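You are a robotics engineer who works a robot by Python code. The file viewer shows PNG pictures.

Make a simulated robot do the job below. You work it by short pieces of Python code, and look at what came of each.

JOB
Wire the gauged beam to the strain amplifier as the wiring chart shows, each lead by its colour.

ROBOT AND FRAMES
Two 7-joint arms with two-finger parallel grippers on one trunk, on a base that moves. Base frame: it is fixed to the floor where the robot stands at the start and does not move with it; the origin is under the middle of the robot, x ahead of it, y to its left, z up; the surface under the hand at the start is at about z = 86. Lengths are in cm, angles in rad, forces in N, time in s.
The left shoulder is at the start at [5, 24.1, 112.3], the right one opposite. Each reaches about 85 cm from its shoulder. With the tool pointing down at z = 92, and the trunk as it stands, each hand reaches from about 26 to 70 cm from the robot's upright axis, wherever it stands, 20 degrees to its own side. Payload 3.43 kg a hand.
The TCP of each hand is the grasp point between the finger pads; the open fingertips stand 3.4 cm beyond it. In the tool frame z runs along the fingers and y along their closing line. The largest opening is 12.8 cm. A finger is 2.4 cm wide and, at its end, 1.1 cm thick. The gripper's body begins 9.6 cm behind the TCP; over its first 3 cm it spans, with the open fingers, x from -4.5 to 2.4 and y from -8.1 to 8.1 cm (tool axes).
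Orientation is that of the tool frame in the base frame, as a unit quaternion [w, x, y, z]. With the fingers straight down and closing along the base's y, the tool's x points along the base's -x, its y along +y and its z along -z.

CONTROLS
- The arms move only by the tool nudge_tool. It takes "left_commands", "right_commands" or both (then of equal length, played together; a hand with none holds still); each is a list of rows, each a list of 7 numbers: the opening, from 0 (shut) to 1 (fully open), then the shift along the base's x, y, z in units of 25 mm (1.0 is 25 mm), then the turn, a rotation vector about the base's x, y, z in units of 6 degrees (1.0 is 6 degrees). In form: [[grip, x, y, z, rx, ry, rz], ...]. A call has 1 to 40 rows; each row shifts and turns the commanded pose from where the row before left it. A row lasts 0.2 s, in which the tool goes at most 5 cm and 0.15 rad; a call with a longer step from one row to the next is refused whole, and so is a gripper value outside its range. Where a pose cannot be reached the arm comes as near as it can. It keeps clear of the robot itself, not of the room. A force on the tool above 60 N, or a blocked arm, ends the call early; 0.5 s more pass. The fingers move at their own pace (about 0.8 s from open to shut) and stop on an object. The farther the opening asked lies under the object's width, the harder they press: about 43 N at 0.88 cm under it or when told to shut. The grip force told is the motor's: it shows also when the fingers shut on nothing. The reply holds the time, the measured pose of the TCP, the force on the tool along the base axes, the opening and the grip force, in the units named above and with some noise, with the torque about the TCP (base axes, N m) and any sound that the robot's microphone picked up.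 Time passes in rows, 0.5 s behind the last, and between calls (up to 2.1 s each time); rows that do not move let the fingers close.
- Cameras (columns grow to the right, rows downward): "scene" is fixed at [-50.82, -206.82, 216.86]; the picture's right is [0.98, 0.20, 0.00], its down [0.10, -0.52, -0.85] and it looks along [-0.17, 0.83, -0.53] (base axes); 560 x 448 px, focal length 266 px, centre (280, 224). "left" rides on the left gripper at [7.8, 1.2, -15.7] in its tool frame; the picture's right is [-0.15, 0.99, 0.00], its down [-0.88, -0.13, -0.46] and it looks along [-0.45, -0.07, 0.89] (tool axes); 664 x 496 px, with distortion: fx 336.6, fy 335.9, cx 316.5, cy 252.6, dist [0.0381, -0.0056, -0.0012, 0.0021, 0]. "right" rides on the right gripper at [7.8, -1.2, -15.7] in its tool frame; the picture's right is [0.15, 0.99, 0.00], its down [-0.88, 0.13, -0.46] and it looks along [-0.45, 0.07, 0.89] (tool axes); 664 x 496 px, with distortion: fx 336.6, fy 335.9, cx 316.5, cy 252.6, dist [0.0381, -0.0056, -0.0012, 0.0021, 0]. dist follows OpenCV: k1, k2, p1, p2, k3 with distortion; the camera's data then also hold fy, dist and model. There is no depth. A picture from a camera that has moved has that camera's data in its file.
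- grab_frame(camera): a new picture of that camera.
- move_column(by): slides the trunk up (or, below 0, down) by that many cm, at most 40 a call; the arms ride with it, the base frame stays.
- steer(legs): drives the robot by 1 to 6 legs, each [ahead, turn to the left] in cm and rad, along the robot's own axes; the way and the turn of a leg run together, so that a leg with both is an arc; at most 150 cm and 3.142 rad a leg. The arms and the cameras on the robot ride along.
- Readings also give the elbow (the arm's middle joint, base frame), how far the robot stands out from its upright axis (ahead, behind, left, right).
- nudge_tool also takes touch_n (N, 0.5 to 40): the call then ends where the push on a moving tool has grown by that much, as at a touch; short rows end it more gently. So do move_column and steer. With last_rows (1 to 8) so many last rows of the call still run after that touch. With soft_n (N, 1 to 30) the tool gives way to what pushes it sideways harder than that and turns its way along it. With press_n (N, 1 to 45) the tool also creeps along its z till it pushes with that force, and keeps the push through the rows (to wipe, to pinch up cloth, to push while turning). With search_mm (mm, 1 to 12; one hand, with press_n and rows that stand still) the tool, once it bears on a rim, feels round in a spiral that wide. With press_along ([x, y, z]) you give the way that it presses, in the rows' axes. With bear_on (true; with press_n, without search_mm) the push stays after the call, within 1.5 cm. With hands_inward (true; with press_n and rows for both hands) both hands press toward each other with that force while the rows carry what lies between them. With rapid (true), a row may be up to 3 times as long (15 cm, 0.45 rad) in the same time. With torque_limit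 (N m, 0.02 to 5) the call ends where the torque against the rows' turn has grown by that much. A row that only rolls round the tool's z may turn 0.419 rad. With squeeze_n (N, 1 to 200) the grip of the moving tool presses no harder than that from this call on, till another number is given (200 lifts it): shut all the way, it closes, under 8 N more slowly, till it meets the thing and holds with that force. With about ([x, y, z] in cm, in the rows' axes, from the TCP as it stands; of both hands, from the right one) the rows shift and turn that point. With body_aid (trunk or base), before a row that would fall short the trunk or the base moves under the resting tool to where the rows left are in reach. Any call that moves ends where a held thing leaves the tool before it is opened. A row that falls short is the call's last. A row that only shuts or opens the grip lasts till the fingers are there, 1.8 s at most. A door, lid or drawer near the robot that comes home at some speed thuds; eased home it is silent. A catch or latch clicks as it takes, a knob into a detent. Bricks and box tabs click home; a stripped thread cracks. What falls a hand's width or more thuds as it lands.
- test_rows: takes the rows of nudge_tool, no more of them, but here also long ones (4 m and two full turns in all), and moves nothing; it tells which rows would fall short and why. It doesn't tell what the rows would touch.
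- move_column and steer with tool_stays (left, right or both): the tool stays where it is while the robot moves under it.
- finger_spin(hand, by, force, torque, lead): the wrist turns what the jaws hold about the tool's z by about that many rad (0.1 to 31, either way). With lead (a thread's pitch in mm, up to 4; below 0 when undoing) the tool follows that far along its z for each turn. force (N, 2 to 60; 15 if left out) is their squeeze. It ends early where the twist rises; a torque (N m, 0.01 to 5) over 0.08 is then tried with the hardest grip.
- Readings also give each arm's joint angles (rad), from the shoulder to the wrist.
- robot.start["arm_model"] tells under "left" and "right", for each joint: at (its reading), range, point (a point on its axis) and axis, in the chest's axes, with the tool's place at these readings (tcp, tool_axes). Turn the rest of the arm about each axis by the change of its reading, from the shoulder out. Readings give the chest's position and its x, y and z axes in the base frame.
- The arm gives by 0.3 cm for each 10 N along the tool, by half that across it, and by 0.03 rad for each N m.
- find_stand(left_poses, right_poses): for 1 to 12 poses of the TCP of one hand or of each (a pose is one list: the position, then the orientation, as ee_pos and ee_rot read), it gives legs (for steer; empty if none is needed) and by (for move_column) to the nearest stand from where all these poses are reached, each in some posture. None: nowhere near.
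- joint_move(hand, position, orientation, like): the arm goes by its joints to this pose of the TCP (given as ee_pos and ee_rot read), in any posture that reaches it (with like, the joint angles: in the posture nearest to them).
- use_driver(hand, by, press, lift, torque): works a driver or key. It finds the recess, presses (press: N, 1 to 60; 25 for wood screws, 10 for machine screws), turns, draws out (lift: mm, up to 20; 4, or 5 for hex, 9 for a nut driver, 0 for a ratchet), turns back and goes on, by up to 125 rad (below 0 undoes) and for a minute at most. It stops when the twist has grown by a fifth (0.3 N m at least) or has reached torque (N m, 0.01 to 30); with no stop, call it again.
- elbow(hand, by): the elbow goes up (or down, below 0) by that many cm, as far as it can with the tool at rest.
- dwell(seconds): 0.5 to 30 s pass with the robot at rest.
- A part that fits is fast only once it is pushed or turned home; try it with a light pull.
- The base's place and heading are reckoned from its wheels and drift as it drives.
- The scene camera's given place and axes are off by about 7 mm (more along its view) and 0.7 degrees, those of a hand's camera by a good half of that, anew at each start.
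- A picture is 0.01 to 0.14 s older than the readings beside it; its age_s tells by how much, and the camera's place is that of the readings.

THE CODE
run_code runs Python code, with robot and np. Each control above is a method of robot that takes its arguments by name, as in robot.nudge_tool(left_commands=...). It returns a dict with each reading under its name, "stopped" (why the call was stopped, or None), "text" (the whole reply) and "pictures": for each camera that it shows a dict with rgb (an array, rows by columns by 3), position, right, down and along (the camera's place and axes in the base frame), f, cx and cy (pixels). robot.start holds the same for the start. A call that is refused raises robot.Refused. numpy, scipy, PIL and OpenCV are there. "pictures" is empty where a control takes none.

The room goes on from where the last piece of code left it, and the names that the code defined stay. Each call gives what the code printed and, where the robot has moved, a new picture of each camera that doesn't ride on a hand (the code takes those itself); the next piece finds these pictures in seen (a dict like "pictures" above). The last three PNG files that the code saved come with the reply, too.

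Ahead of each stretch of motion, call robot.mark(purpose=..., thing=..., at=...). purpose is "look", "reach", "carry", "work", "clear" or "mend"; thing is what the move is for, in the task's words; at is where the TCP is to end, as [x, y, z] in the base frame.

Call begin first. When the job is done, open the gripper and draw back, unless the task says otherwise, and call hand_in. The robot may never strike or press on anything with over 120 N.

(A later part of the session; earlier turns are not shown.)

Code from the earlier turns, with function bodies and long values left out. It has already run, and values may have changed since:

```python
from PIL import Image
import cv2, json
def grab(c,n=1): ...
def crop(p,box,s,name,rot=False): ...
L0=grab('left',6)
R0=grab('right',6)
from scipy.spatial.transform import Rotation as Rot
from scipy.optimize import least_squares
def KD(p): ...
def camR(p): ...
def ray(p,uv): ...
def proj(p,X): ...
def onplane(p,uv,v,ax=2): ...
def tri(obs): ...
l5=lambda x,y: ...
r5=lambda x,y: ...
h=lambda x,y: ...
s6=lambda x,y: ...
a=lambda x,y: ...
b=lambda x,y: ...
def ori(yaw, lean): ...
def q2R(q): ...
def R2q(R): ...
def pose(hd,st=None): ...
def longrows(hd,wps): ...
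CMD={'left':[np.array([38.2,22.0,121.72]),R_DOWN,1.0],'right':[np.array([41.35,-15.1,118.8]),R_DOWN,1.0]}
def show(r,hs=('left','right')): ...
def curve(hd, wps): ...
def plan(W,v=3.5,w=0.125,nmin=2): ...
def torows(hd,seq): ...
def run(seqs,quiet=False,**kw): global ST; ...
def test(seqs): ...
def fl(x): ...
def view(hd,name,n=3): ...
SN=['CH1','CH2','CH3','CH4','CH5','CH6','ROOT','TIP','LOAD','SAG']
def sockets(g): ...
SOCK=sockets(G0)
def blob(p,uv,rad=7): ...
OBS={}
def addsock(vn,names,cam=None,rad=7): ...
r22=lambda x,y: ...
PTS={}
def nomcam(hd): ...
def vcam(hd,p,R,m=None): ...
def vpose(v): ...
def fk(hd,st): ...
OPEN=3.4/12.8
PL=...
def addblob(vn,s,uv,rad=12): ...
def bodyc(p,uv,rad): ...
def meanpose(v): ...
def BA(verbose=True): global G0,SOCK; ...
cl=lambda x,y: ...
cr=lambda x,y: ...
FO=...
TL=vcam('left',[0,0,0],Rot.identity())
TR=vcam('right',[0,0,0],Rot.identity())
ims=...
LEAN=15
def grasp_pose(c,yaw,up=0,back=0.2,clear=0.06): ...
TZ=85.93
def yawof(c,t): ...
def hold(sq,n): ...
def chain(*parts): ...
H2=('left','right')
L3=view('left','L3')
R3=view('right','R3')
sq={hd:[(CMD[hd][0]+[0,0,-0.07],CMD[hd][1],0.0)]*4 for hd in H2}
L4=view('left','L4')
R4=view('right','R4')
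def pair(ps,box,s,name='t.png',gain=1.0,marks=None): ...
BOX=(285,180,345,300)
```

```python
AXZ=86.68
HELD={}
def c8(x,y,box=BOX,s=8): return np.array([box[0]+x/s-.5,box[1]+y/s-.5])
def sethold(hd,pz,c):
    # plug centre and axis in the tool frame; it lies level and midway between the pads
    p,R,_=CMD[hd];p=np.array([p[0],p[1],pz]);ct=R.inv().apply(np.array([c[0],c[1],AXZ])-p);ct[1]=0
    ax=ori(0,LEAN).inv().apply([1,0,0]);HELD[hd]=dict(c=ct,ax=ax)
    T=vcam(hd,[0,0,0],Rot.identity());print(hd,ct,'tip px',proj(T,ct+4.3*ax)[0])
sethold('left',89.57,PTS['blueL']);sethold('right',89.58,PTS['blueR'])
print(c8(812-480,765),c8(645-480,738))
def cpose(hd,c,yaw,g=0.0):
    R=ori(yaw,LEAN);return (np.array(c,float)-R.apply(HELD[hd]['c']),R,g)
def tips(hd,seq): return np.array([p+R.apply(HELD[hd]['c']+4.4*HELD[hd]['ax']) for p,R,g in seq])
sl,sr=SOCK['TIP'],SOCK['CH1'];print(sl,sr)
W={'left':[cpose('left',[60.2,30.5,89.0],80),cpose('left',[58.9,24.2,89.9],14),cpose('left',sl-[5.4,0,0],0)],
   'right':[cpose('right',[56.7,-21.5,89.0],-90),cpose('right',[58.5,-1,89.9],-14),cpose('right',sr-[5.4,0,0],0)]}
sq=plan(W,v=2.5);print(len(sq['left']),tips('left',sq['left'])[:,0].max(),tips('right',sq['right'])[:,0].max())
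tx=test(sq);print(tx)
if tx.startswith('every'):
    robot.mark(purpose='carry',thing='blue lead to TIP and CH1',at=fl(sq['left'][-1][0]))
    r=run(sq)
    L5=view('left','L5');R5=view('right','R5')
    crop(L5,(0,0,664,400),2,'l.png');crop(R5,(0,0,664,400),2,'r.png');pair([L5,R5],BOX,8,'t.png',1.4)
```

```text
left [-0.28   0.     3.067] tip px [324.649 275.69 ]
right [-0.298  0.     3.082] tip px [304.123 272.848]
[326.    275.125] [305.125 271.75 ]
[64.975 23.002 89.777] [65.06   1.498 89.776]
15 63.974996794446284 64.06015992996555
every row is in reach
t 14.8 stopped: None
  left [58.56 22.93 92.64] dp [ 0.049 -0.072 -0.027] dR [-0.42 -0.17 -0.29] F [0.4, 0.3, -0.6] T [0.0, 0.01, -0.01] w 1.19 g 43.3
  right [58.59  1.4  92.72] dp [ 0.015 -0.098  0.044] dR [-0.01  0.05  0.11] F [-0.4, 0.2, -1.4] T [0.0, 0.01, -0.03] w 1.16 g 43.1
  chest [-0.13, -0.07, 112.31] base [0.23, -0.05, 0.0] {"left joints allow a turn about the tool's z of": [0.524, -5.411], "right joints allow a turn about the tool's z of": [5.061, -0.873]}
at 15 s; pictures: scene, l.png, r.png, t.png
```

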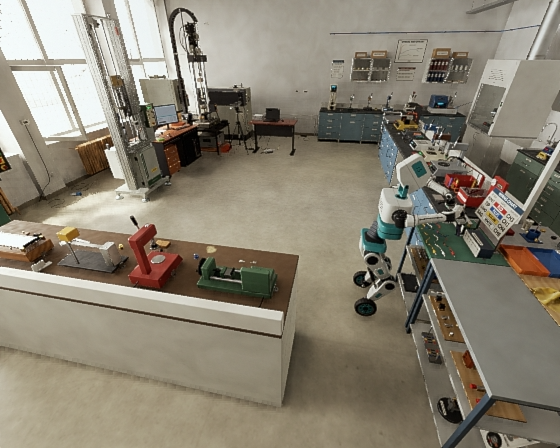

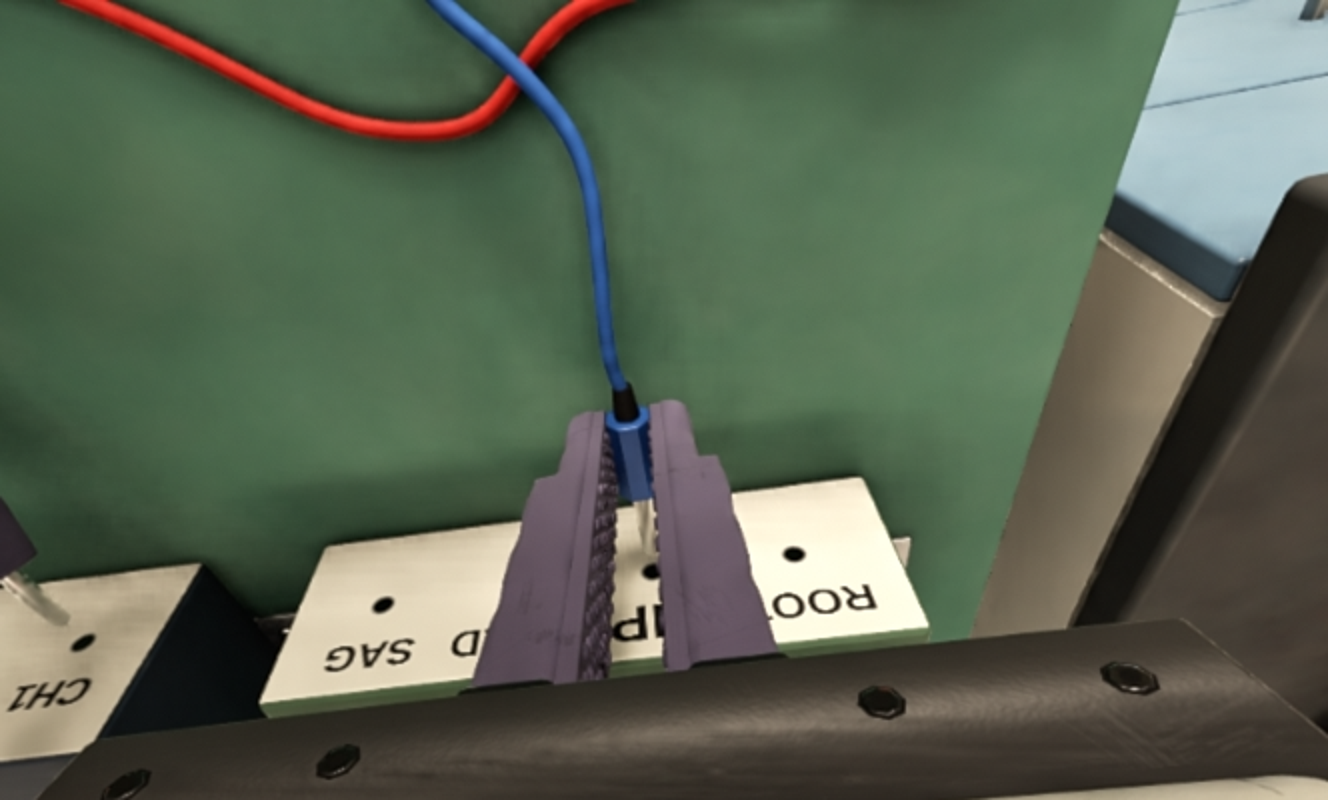

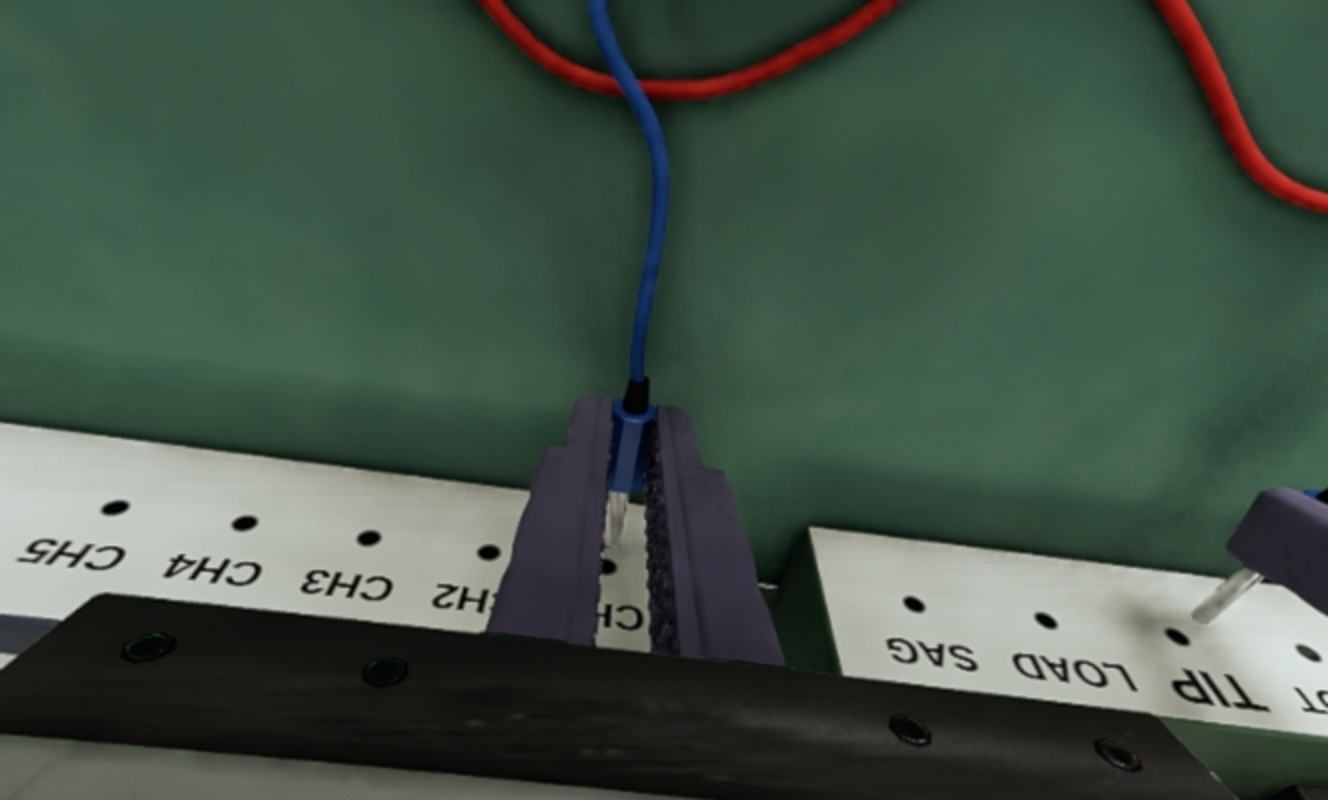

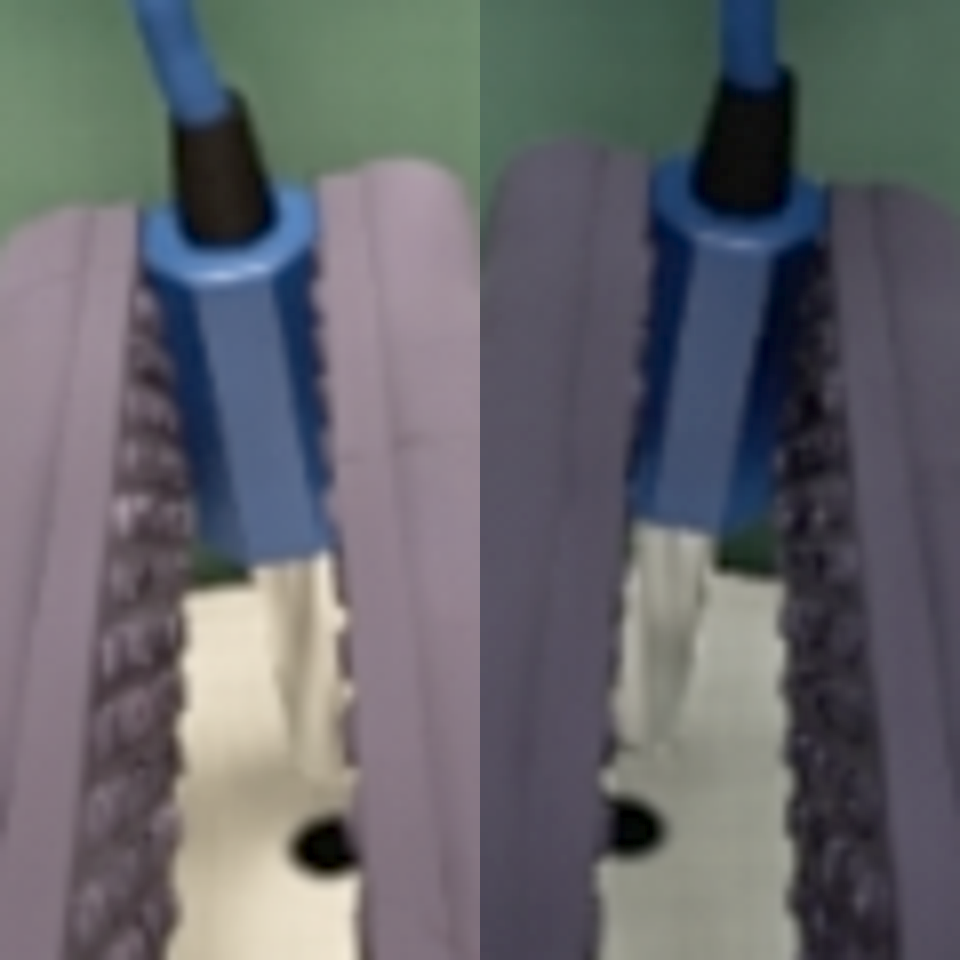

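```python
for s,uv in {'CH1':(83,642),'SAG':(383,605),'ROOT':(793,554)}.items(): addblob('L5',s,h(*uv),10)
for s,uv in {'CH5':(116,508),'CH4':(245,523),'CH3':(369,538),'CH2':(488,552),'SAG':(913,604),'LOAD':(1045,621),'TIP':(1177,637),'ROOT':(1308,653)}.items(): addblob('R5',s,h(*uv),9)
OBS[('L5','TIP')]=(c8(332,847),0.5);OBS[('R5','CH1')]=(c8(622-480,827),0.5)
BA()
def marks_for(v,st_views):
    out=[]
    for hd,vv in st_views.items():
        p,R=camtool(vv)
        for d in (1.5,3,4.3): out.append((proj(v['cam'],p+R.apply(HELD[hd]['c']+d*HELD[hd]['ax']))[0],(255,0,0)))
    for s in SN: out.append((proj(v['cam'],SOCK[s])[0],(0,255,255)))
    return out
def camtool(v):
    T=vcam(v['hd'],[0,0,0],Rot.identity());R=Rot.from_matrix(camR(v['cam'])@camR(T).T);return v['cam']['position']-R.apply(T['position']),R
cur={'left':L5,'right':R5}
for hd,s in (('left','TIP'),('right','CH1')):
    p,R=camtool(cur[hd]);print(hd,p+R.apply(HELD[hd]['c']+4.3*HELD[hd]['ax'])-SOCK[s],R.apply(HELD[hd]['ax']))
pair([L5],(0,270,70,335),12,'l.png',1,[marks_for(L5,cur)]);pair([R5],(575,270,645,335),12,'r.png',1,[marks_for(R5,cur)])
```

```text
L5 CH1 (41.0, 320.5) [ 41.162 321.018]
L5 SAG (191.0, 302.0) [191.14  302.092]
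L5 ROOT (396.0, 276.5) [396.583 276.723]
R5 CH5 (57.5, 253.5) [ 57.216 253.516]
R5 CH4 (122.0, 261.0) [121.939 261.252]
R5 CH3 (184.0, 268.5) [184.06  268.707]
R5 CH2 (243.5, 275.5) [244.076 275.881]
R5 SAG (456.0, 301.5) [456.601 301.814]
R5 LOAD (522.0, 310.0) [522.546 309.952]
R5 TIP (588.0, 318.0) [588.064 317.895]
R5 ROOT (653.5, 326.0) None
L0 [-0.009 -0.015 -0.036] [ 0.019 -0.006  0.028] rms 0.36 worst beam top L 1.54
L2 [-0.013 -0.029  0.019] [ 0.003  0.016 -0.02 ] rms 0.22 worst redL 0.51
L3 [ 0.025  0.026 -0.011] [-0.004  0.015 -0.007] rms 0.16 worst tipbL 0.36
L5 [0.002 0.024 0.039] [-0.025 -0.012  0.017] rms 0.04 worst TIP 0.08
R0 [ 0.026  0.023 -0.014] [ 0.006 -0.047 -0.035] rms 0.21 worst redL 0.83
R1 [-0.052 -0.046 -0.001] [ 0.009  0.064 -0.02 ] rms 0.14 worst beam top R 0.5
R2 [0.018 0.018 0.003] [-0.001  0.013  0.03 ] rms 0.23 worst tipwR 0.55
R3 [-0.009 -0.027  0.024] [-0.013  0.038  0.038] rms 0.24 worst blueR 0.58
R5 [ 0.008  0.025 -0.021] [ 0.03   0.005 -0.023] rms 0.08 worst ROOT 0.16
left [-0.095 -0.091 -0.179] [-0.226 -0.266 -0.188] sd [0.091 0.091 0.159] [0.139 0.155 0.119]
right [-0.162  0.267 -0.53 ] [-0.045 -0.125  0.033] sd [0.082 0.069 0.147] [0.093 0.134 0.113]
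G [65.086 -9.052 89.809  4.208  0.005 64.961 20.472 89.813  5.002  0.003] sd [0.054 0.055 0.16  0.009 0.002 0.057 0.057 0.164 0.014 0.003]
left [-1.024  0.009  0.003] [ 1.    -0.002  0.003]
right [-1.068  0.016 -0.014] [1. 0. 0.]
at 15 s; pictures: l.png, r.png
```

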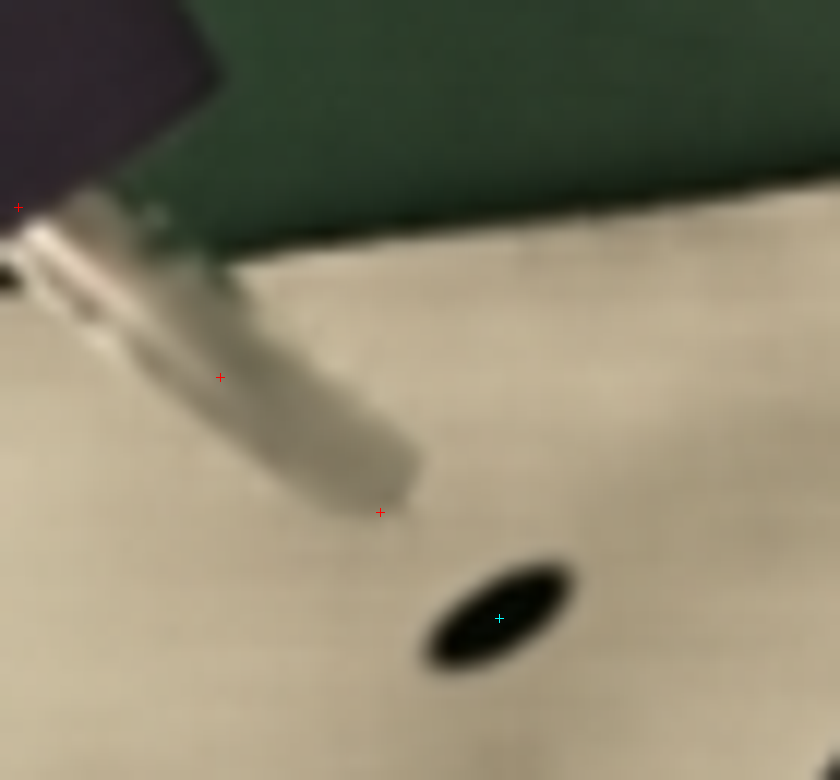

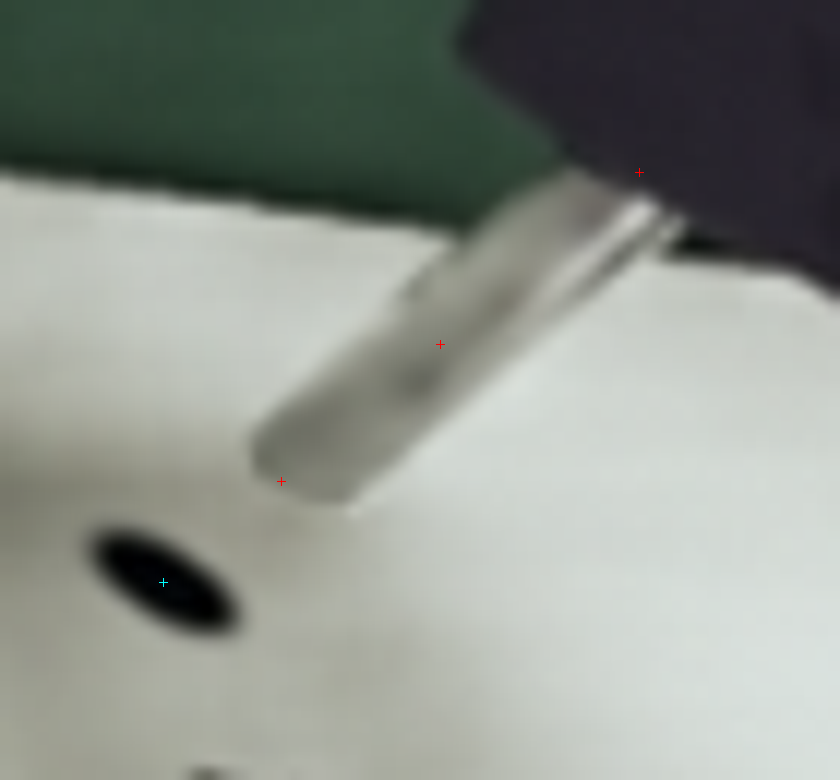

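```python
def axis_yz(obs):
    # line along x seen at the given pixels: returns y,z
    A=[];b_=[]
    for cam,uv in obs:
        o,d=ray(cam,uv);n=np.cross(d,[1,0,0]);n/=np.linalg.norm(n);A.append(n[1:]);b_.append(n@o)
    return np.linalg.lstsq(np.array(A),np.array(b_),rcond=None)[0]
bl=(0,270);br=(575,270)
print('left tip',axis_yz([(L5['cam'],c8(328,755)),(R5['cam'],c8(300,472,br,12))])-SOCK['TIP'][1:])
print('left base',axis_yz([(L5['cam'],c8(295,565)),(R5['cam'],c8(600,215,br,12))])-SOCK['TIP'][1:])
print('right tip',axis_yz([(R5['cam'],c8(646-480,730)),(L5['cam'],c8(372,486,bl,12))])-SOCK['CH1'][1:])
print('right base',axis_yz([(R5['cam'],c8(675-480,535)),(L5['cam'],c8(75,240,bl,12))])-SOCK['CH1'][1:])
print(tri([(L5['cam'],c8(328,765)),(R5['cam'],c8(297,475,br,12))]),tri([(R5['cam'],c8(646-480,738)),(L5['cam'],c8(376,490,bl,12))]))
```

```text
left tip [ 0.1   -0.037]
left base [ 0.106 -0.036]
right tip [ 0.058 -0.073]
right base [ 0.022 -0.076]
(array([63.891, 23.06 , 89.798]), [0.01, 0.01]) (array([63.848,  1.533, 89.77 ]), [0.04, 0.04])
at 15 s; pictures: none, as the robot has not moved
```

```python
HELD['left']['c']=HELD['left']['c']+ori(0,LEAN).inv().apply([-0.05,0.09,-0.04])
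HELD['right']['c']=HELD['right']['c']+ori(0,LEAN).inv().apply([-0.1,0.035,-0.06])
def line(hd,offs,g=None):
    p,R,g0=CMD[hd];return [(p+np.array(o,float),R,g0 if g is None else g) for o in offs]
def feed(gap,dy,dz,depth,n):
    return [[(gap-0.2)*0.5,dy,dz],[gap-0.2,dy,dz]]+[[x,dy,dz] for x in np.linspace(gap-0.2,gap+depth,n+1)[1:]]
X0={'left':CMD['left'][0][0]+1.07,'right':CMD['right'][0][0]+1.19}
sq={'left':line('left',feed(1.07,-0.1,0.04,1.2,9)),'right':line('right',feed(1.19,-0.05,0.07,1.2,9))}
robot.mark(purpose='work',thing='blue plugs into TIP and CH1',at=fl(CMD['left'][0]+[3.9,-.1,0]))
r=run(sq,touch_n=6)
print({hd:r[hd+'_ee_pos'][0]-X0[hd] for hd in H2})
L6=view('left','L6');R6=view('right','R6')
pair([L6],(0,190,480,380),3,'l.png');pair([R6],(184,190,664,380),3,'r.png');pair([L6,R6],BOX,8,'t.png',1.4)
```

```text
t 17.6 stopped: None
  left [60.61 22.9  92.86] dp [-0.171 -0.002  0.153] dR [-0.13 -0.06  0.1 ] F [-2.4, 1.3, 0.2] T [0.08, 0.08, 0.12] w 1.19 g 42.9
  right [60.8   1.36 92.8 ] dp [-0.165 -0.088  0.054] dR [0.  0.3 0. ] F [-2.5, -0.6, -1.9] T [0.02, 0.19, 0.0] w 1.16 g 42.9
  chest [-0.17, -0.07, 112.3] base [0.22, -0.05, 0.0] {"left joints allow a turn about the tool's z of": [0.524, -5.585], "right joints allow a turn about the tool's z of": [5.236, -0.698]}
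{'left': np.float64(1.0287741385012197), 'right': np.float64(1.0348902956217785)}
at 18 s; pictures: scene, l.png, r.png, t.png
```

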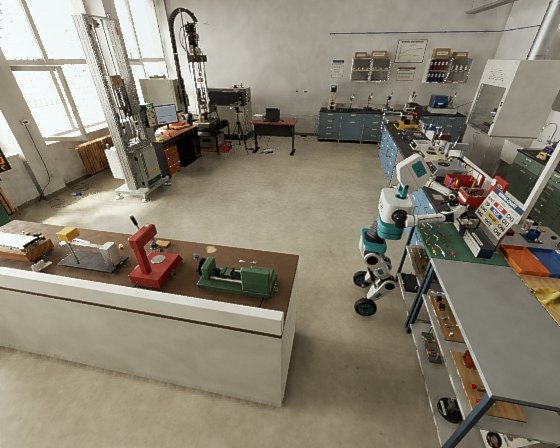

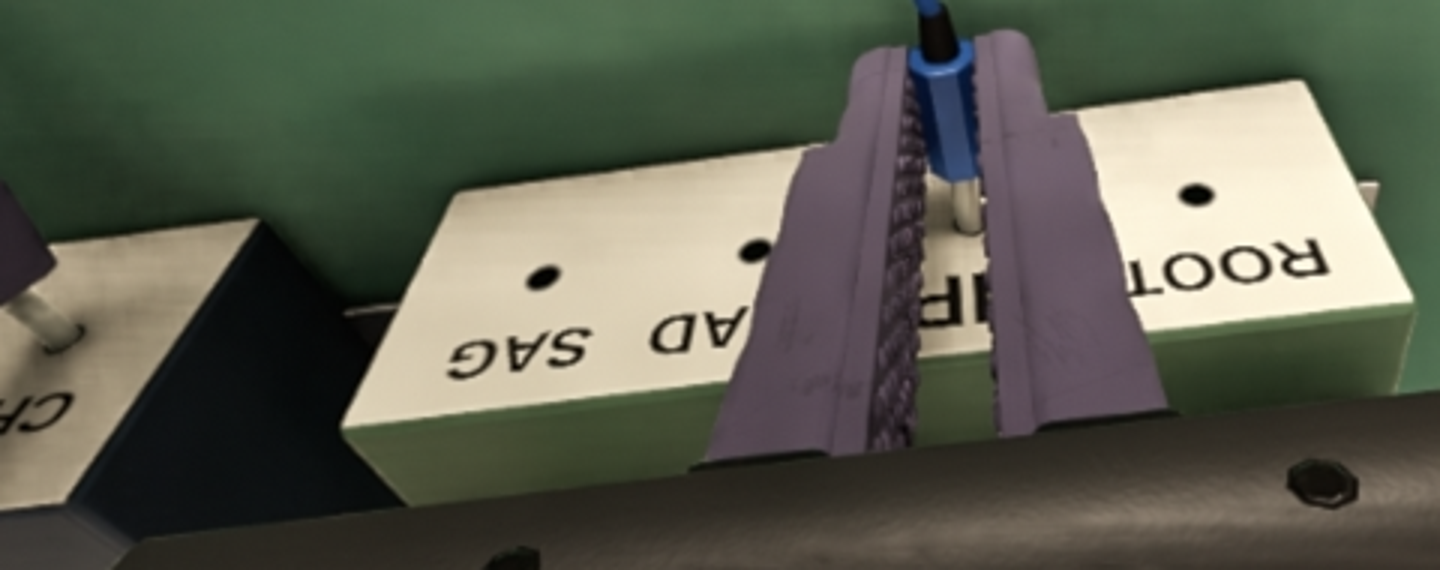

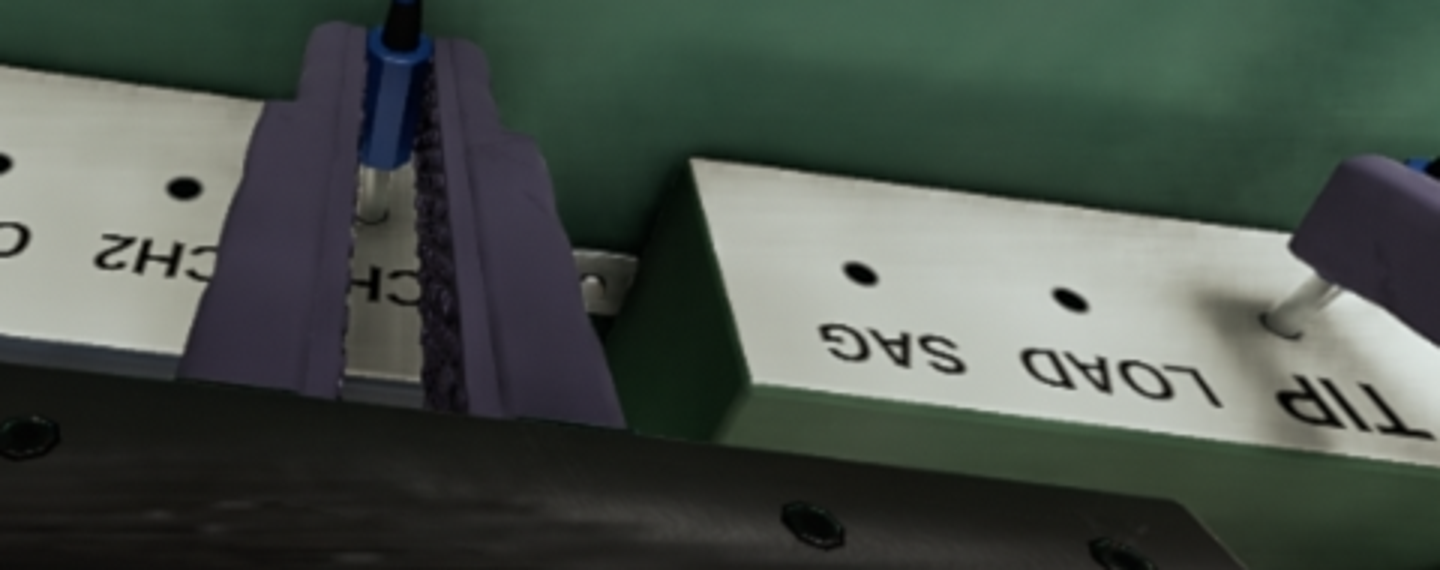

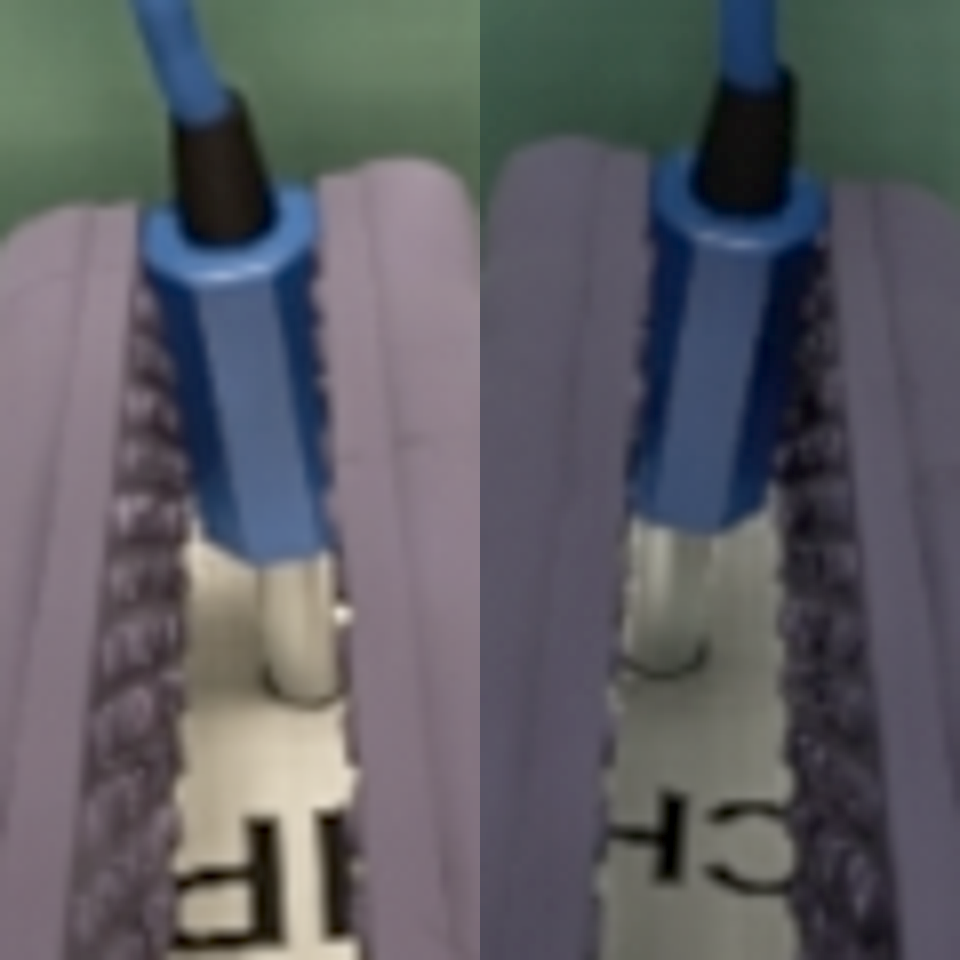

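```python
sq={hd:line(hd,[[x,0,0] for x in (0.3,0.6,0.9,1.15,1.35,1.5,1.62,1.72,1.8,1.8,1.8)]) for hd in H2}
r=run(sq,touch_n=18)
print({hd:r[hd+'_ee_pos'][0]-X0[hd] for hd in H2});print(r['text'][-400:])
L7=view('left','L7');R7=view('right','R7')
pair([L7],(0,190,480,380),3,'l.png');pair([R7],(184,190,664,380),3,'r.png');pair([L7,R7],BOX,8,'t.png',1.4)
```

```text
t 19.9 stopped: None
  left [62.08 22.88 92.85] dp [-0.501 -0.022  0.143] dR [-0.23  0.41 -0.03] F [-9.0, 2.5, 0.6] T [0.04, 0.22, 0.06] w 1.18 g 43.3
  right [62.27  1.38 92.89] dp [-0.495 -0.068  0.144] dR [-0.11  0.75 -0.01] F [-11.3, -3.2, 0.3] T [-0.1, 0.24, -0.1] w 1.16 g 42.8
  chest [-0.21, -0.0, 112.2] base [0.23, -0.05, 0.0] {'left_mean force': [-8.99, 1.76, 1.81], 'right_mean force': [-11.52, -2.49, -0.81], "left joints allow a turn about the tool's z of": [0.524, -5.585], "right joints allow a turn about the tool's z of": [5.236, -0.698]}
{'left': np.float64(2.4987741385012185), 'right': np.float64(2.5048902956217844)}
ight_elbow: [35.44, -19.61, 116.93]
left joints allow a turn about the tool's z of: [0.524, -5.585]
right joints allow a turn about the tool's z of: [5.236, -0.698]
trunk travel left (down, up): [-29.4, 10.7]
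robot x, y, heading: [0.23, -0.05, 0.0]
stands out: [64.2, 28.0, 46.1, 29.6]
chest position: [-0.21, -0.0, 112.2]
chest axes: [[1.0, 0.0, 0.0021], [0.0, 1.0, 0.0002], [-0.0021, -0.0002, 1.0]]
at 20 s; pictures: scene, l.png, r.png, t.png
```

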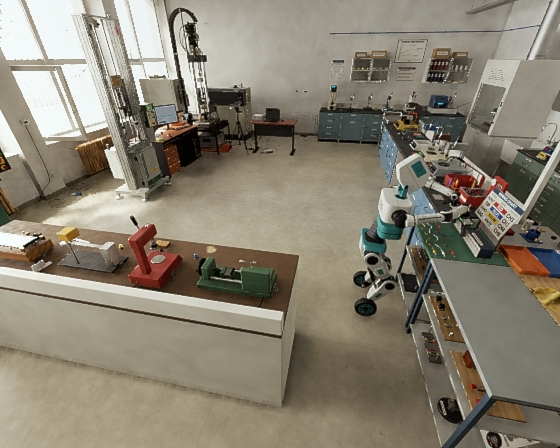

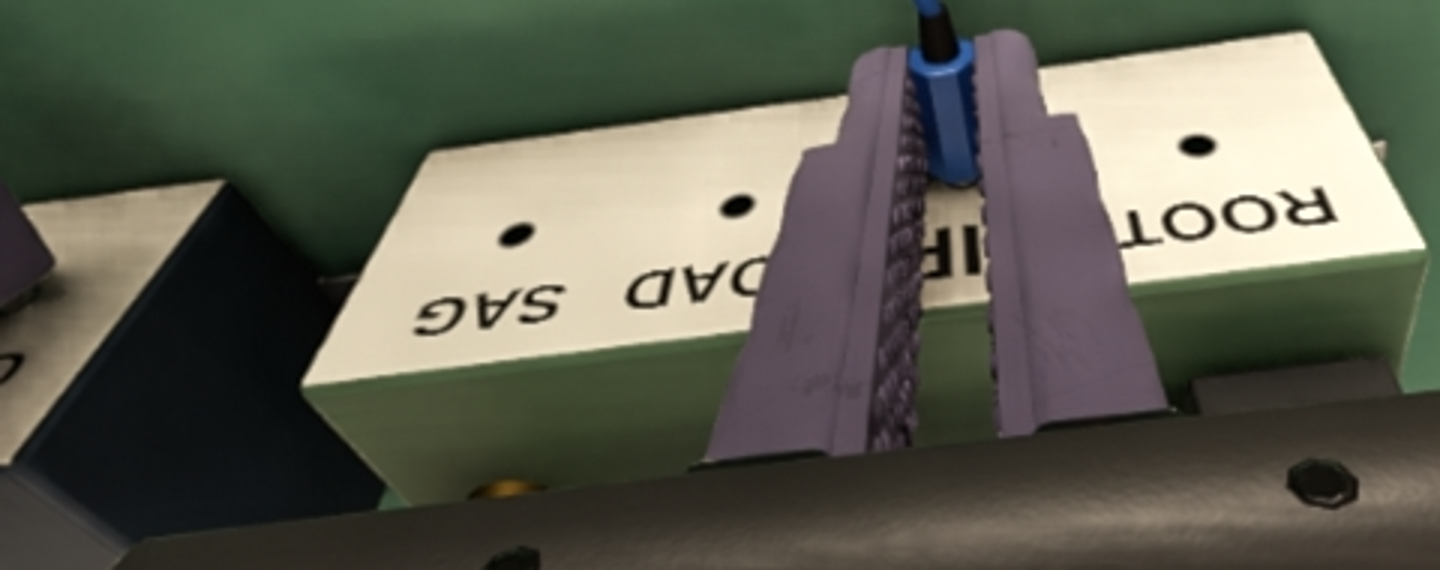

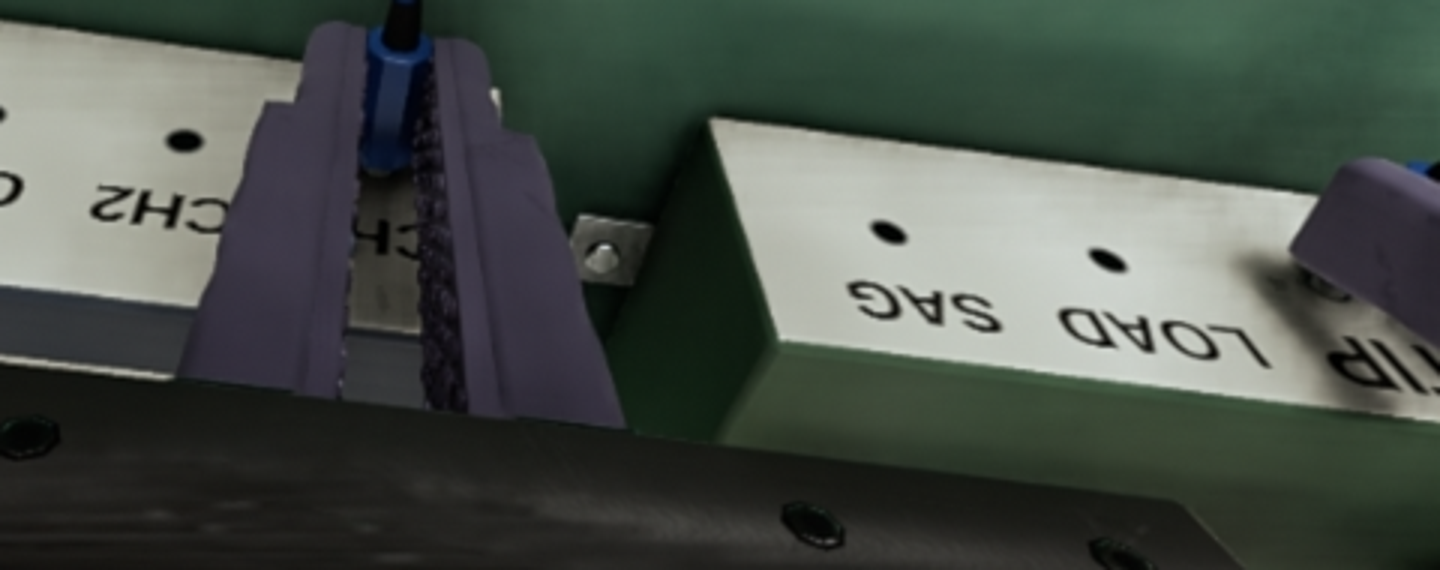

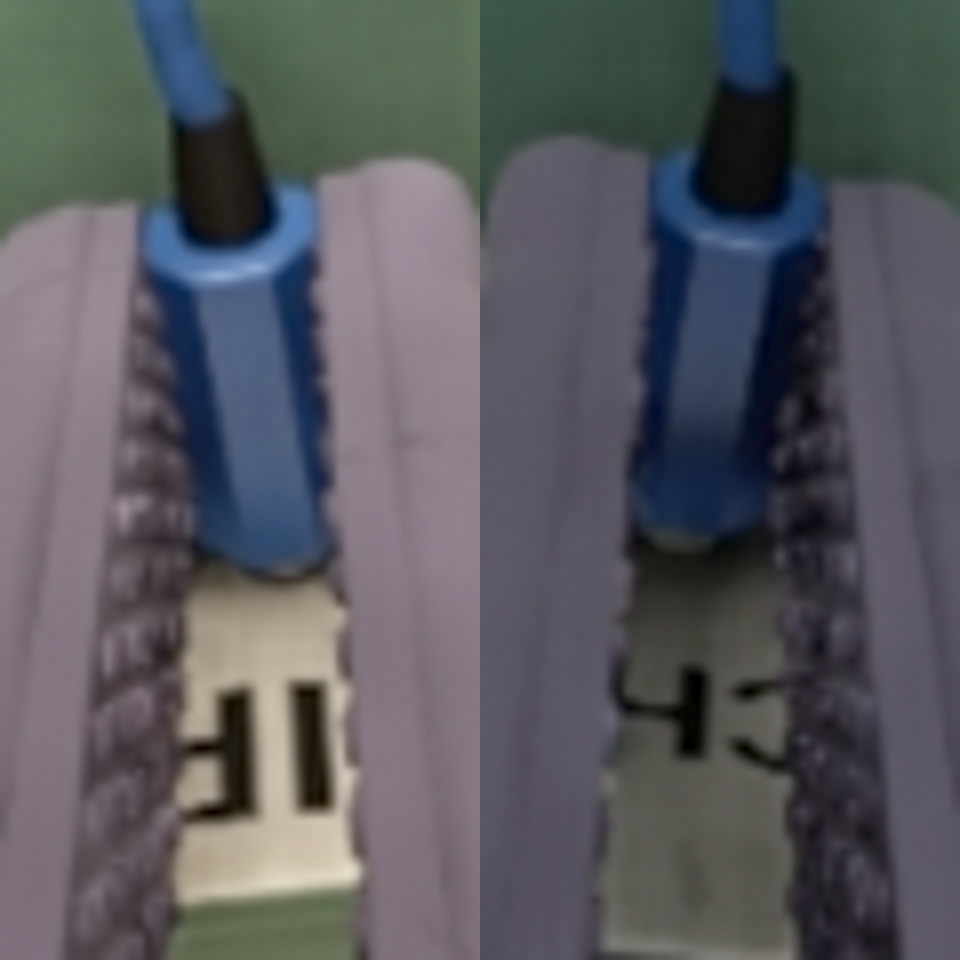

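```python
def locate(v,names,rad=10,verbose=True,extra=()):
    hd=v['hd'];p,R=meanpose(v);c0=vcam(hd,p,R);ob=list(extra)
    for s in names:
        u=proj(c0,SOCK[s])[0]
        if not(12<u[0]<651 and 12<u[1]<400): continue
        c=blob(v,u,rad)
        if c is not None and np.linalg.norm(c-u)<6: ob.append((s,c))
    def f(x):
        c=vcam(hd,p+x[:3],Rot.from_rotvec(x[3:])*R)
        return np.r_[np.concatenate([(proj(c,SOCK[s])[0]-u)/0.2 for s,u in ob]) if ob else [],x[:3]/0.08,x[3:]/0.0025]
    s=least_squares(f,np.zeros(6),loss='soft_l1',f_scale=2);v['cam']=vcam(hd,p+s.x[:3],Rot.from_rotvec(s.x[3:])*R)
    if verbose: print(hd,'located by',[o[0] for o in ob],s.x[:3],np.degrees(s.x[3:]),'res',np.abs(s.fun[:-6]*0.2).max().round(2) if ob else None)
    return camtool(v)
UP=ori(0,LEAN).inv().apply([0,0,1]);AX=ori(0,LEAN).inv().apply([1,0,0])
def along(hd,uv,hgt=0.7):
    # distance ahead of the modelled plug centre of a point on the plug's top flat
    T=vcam(hd,[0,0,0],Rot.identity());o,d=ray(T,uv);c=HELD[hd]['c'];t=((c+hgt*UP-o)@UP)/(d@UP);X=o+t*d
    return (X-c)@AX,X[1]-c[1]
print(along('left',c8(281,562)),along('left',c8(233,287)),along('right',c8(694-480,530)),along('right',c8(735-480,252)))
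for v,s,names in ((L7,'TIP',['SAG','LOAD','ROOT']),(R7,'CH1',['CH2','CH3','CH4','CH5','SAG','LOAD'])):
    p,R=locate(v,names);print('centre to face',SOCK[s]-(p+R.apply(HELD[v['hd']]['c'])))
```

```text
(np.float64(1.3085705434702715), np.float64(-0.057773323659293135)) (np.float64(-1.3449538650708281), np.float64(-0.05132210486987235)) (np.float64(1.2736311606645223), np.float64(0.07289039896972663)) (np.float64(-1.4007712730434787), np.float64(0.017108397254519542))
left located by ['SAG', 'LOAD', 'ROOT'] [-0.038  0.017 -0.072] [-0.006  0.017  0.019] res 0.02
centre to face [ 1.868 -0.026 -0.061]
right located by ['CH2', 'CH3', 'CH4', 'CH5', 'SAG', 'LOAD'] [-0.029 -0.011 -0.054] [-0.004  0.013 -0.004] res 0.06
centre to face [ 1.869 -0.001 -0.06 ]
at 20 s; pictures: none, as the robot has not moved
```

```python
sq={hd:line(hd,[[x,0,0] for x in (0.2,0.4,0.58,0.74,0.88,0.98,0.98,0.98)]) for hd in H2}
r=run(sq,touch_n=15)
print({hd:r[hd+'_ee_pos'][0]-X0[hd] for hd in H2})
L8=view('left','L8');R8=view('right','R8')
for v,s,names in ((L8,'TIP',['SAG','LOAD','ROOT']),(R8,'CH1',['CH2','CH3','CH4','CH5','SAG','LOAD'])):
    p,R=locate(v,names);print('centre to face',SOCK[s]-(p+R.apply(HELD[v['hd']]['c'])))
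pair([L8,R8],BOX,8,'t.png',1.4)
```

```text
t 21.7 stopped: None
  left [62.64 22.98 92.86] dp [-0.921  0.078  0.153] dR [0.11 1.11 0.01] F [-16.2, 2.9, 1.2] T [0.12, 0.32, 0.07] w 1.18 g 42.8
  right [62.83  1.42 92.84] dp [-0.915 -0.028  0.094] dR [-0.45  1.22 -0.06] F [-22.3, -5.5, -1.2] T [-0.13, 0.36, -0.12] w 1.16 g 42.6
  chest [-0.3, -0.02, 112.32] base [0.22, -0.05, 0.0] {'left_mean force': [-16.5, 2.85, 0.71], 'right_mean force': [-20.67, -5.54, -1.35], "left joints allow a turn about the tool's z of": [0.524, -5.585], "right joints allow a turn about the tool's z of": [5.411, -0.698], 'heard': 'snap, snap'}
{'left': np.float64(3.058774138501221), 'right': np.float64(3.0648902956217796)}
left located by ['SAG', 'LOAD', 'ROOT'] [-0.     0.008 -0.052] [-0.043  0.006  0.044] res 0.07
centre to face [ 1.389 -0.023 -0.097]
right located by ['CH2', 'CH3', 'CH4', 'CH5', 'SAG', 'LOAD'] [-0.035 -0.032 -0.018] [0.041 0.008 0.005] res 0.03
centre to face [ 1.319 -0.003 -0.073]
at 22 s; pictures: scene, t.png
```

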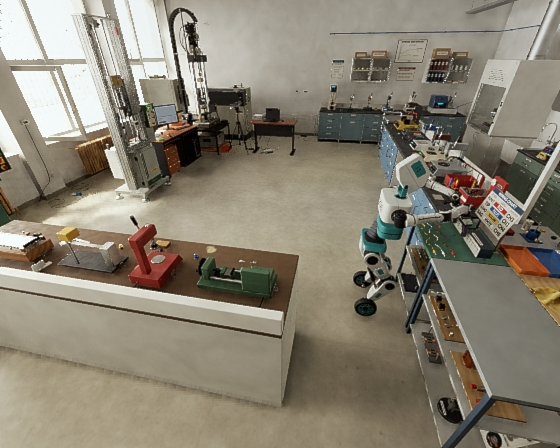

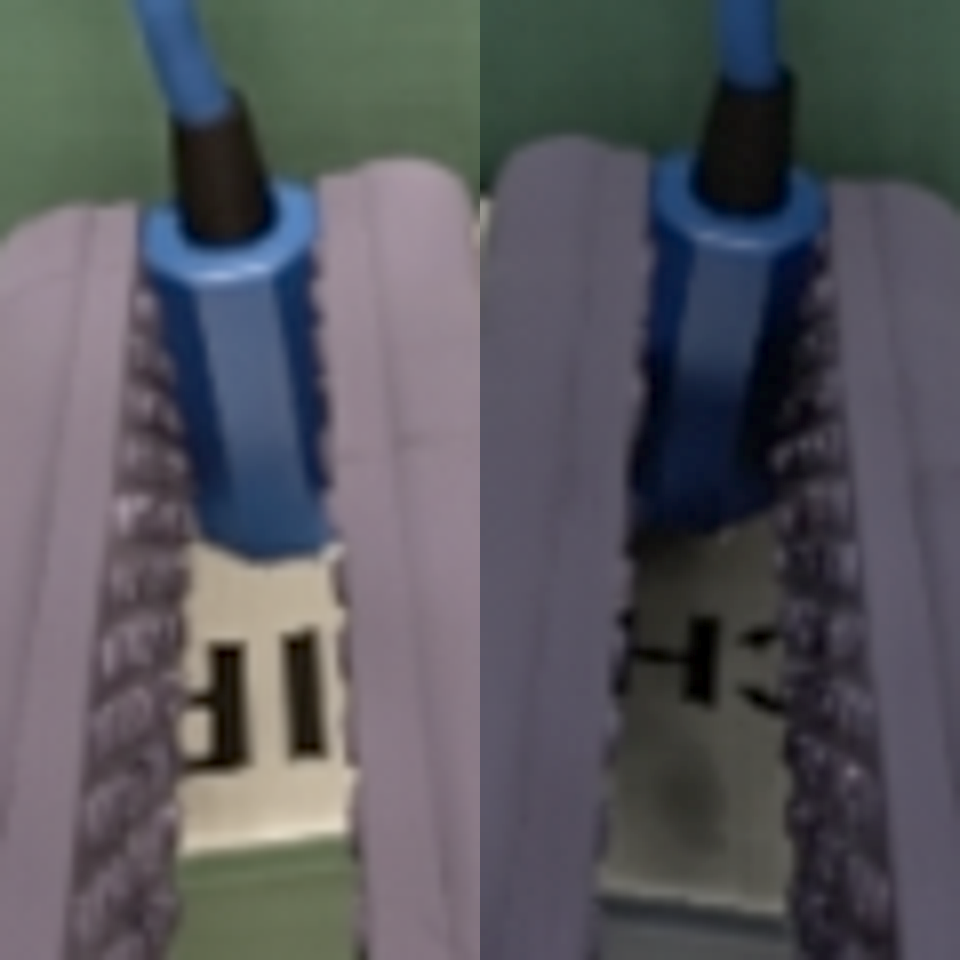

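```python
robot.mark(purpose='work',thing='light pull on the blue plugs',at=fl(CMD['left'][0]+[-1.1,0,0]))
sq={hd:line(hd,[[x,0,0] for x in (-0.4,-0.8,-1.0,-1.1,-1.1,-1.1)]) for hd in H2}
r=run(sq)
L9=view('left','L9');R9=view('right','R9')
for v,s,names in ((L9,'TIP',['SAG','LOAD','ROOT']),(R9,'CH1',['CH2','CH3','CH4','CH5','SAG','LOAD'])):
    p,R=locate(v,names);print('centre to face',SOCK[s]-(p+R.apply(HELD[v['hd']]['c'])))
pair([L9,R9],BOX,8,'t.png',1.4)
crop(grab('scene',4),(400,190,510,280),9,'s.png')
```

```text
t 23.0 stopped: None
  left [62.58 22.93 92.86] dp [0.119 0.028 0.153] dR [-0.24 -0.29  0.08] F [2.9, 1.2, -1.5] T [0.07, -0.01, 0.1] w 1.18 g 43.3
  right [62.72  1.48 92.71] dp [ 0.075  0.032 -0.036] dR [ 0.01  0.05 -0.11] F [1.0, 0.1, -0.9] T [-0.03, -0.01, 0.0] w 1.15 g 42.5
  chest [0.08, -0.09, 112.23] base [0.24, -0.05, 0.0] {'left_mean force': [2.59, 1.89, -0.72], 'right_mean force': [-0.67, -0.11, -0.81], "left joints allow a turn about the tool's z of": [0.524, -5.585], "right joints allow a turn about the tool's z of": [5.236, -0.698]}
left located by ['SAG', 'LOAD', 'ROOT'] [ 0.004  0.024 -0.001] [ 0.014 -0.    -0.04 ] res 0.08
centre to face [ 1.388 -0.024 -0.023]
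right located by ['CH2', 'CH3', 'CH4', 'CH5', 'SAG', 'LOAD'] [ 0.01 -0.1   0.02] [-0.013 -0.004 -0.022] res 0.04
centre to face [ 1.319 -0.001 -0.007]
at 23 s; pictures: scene, t.png, s.png
```

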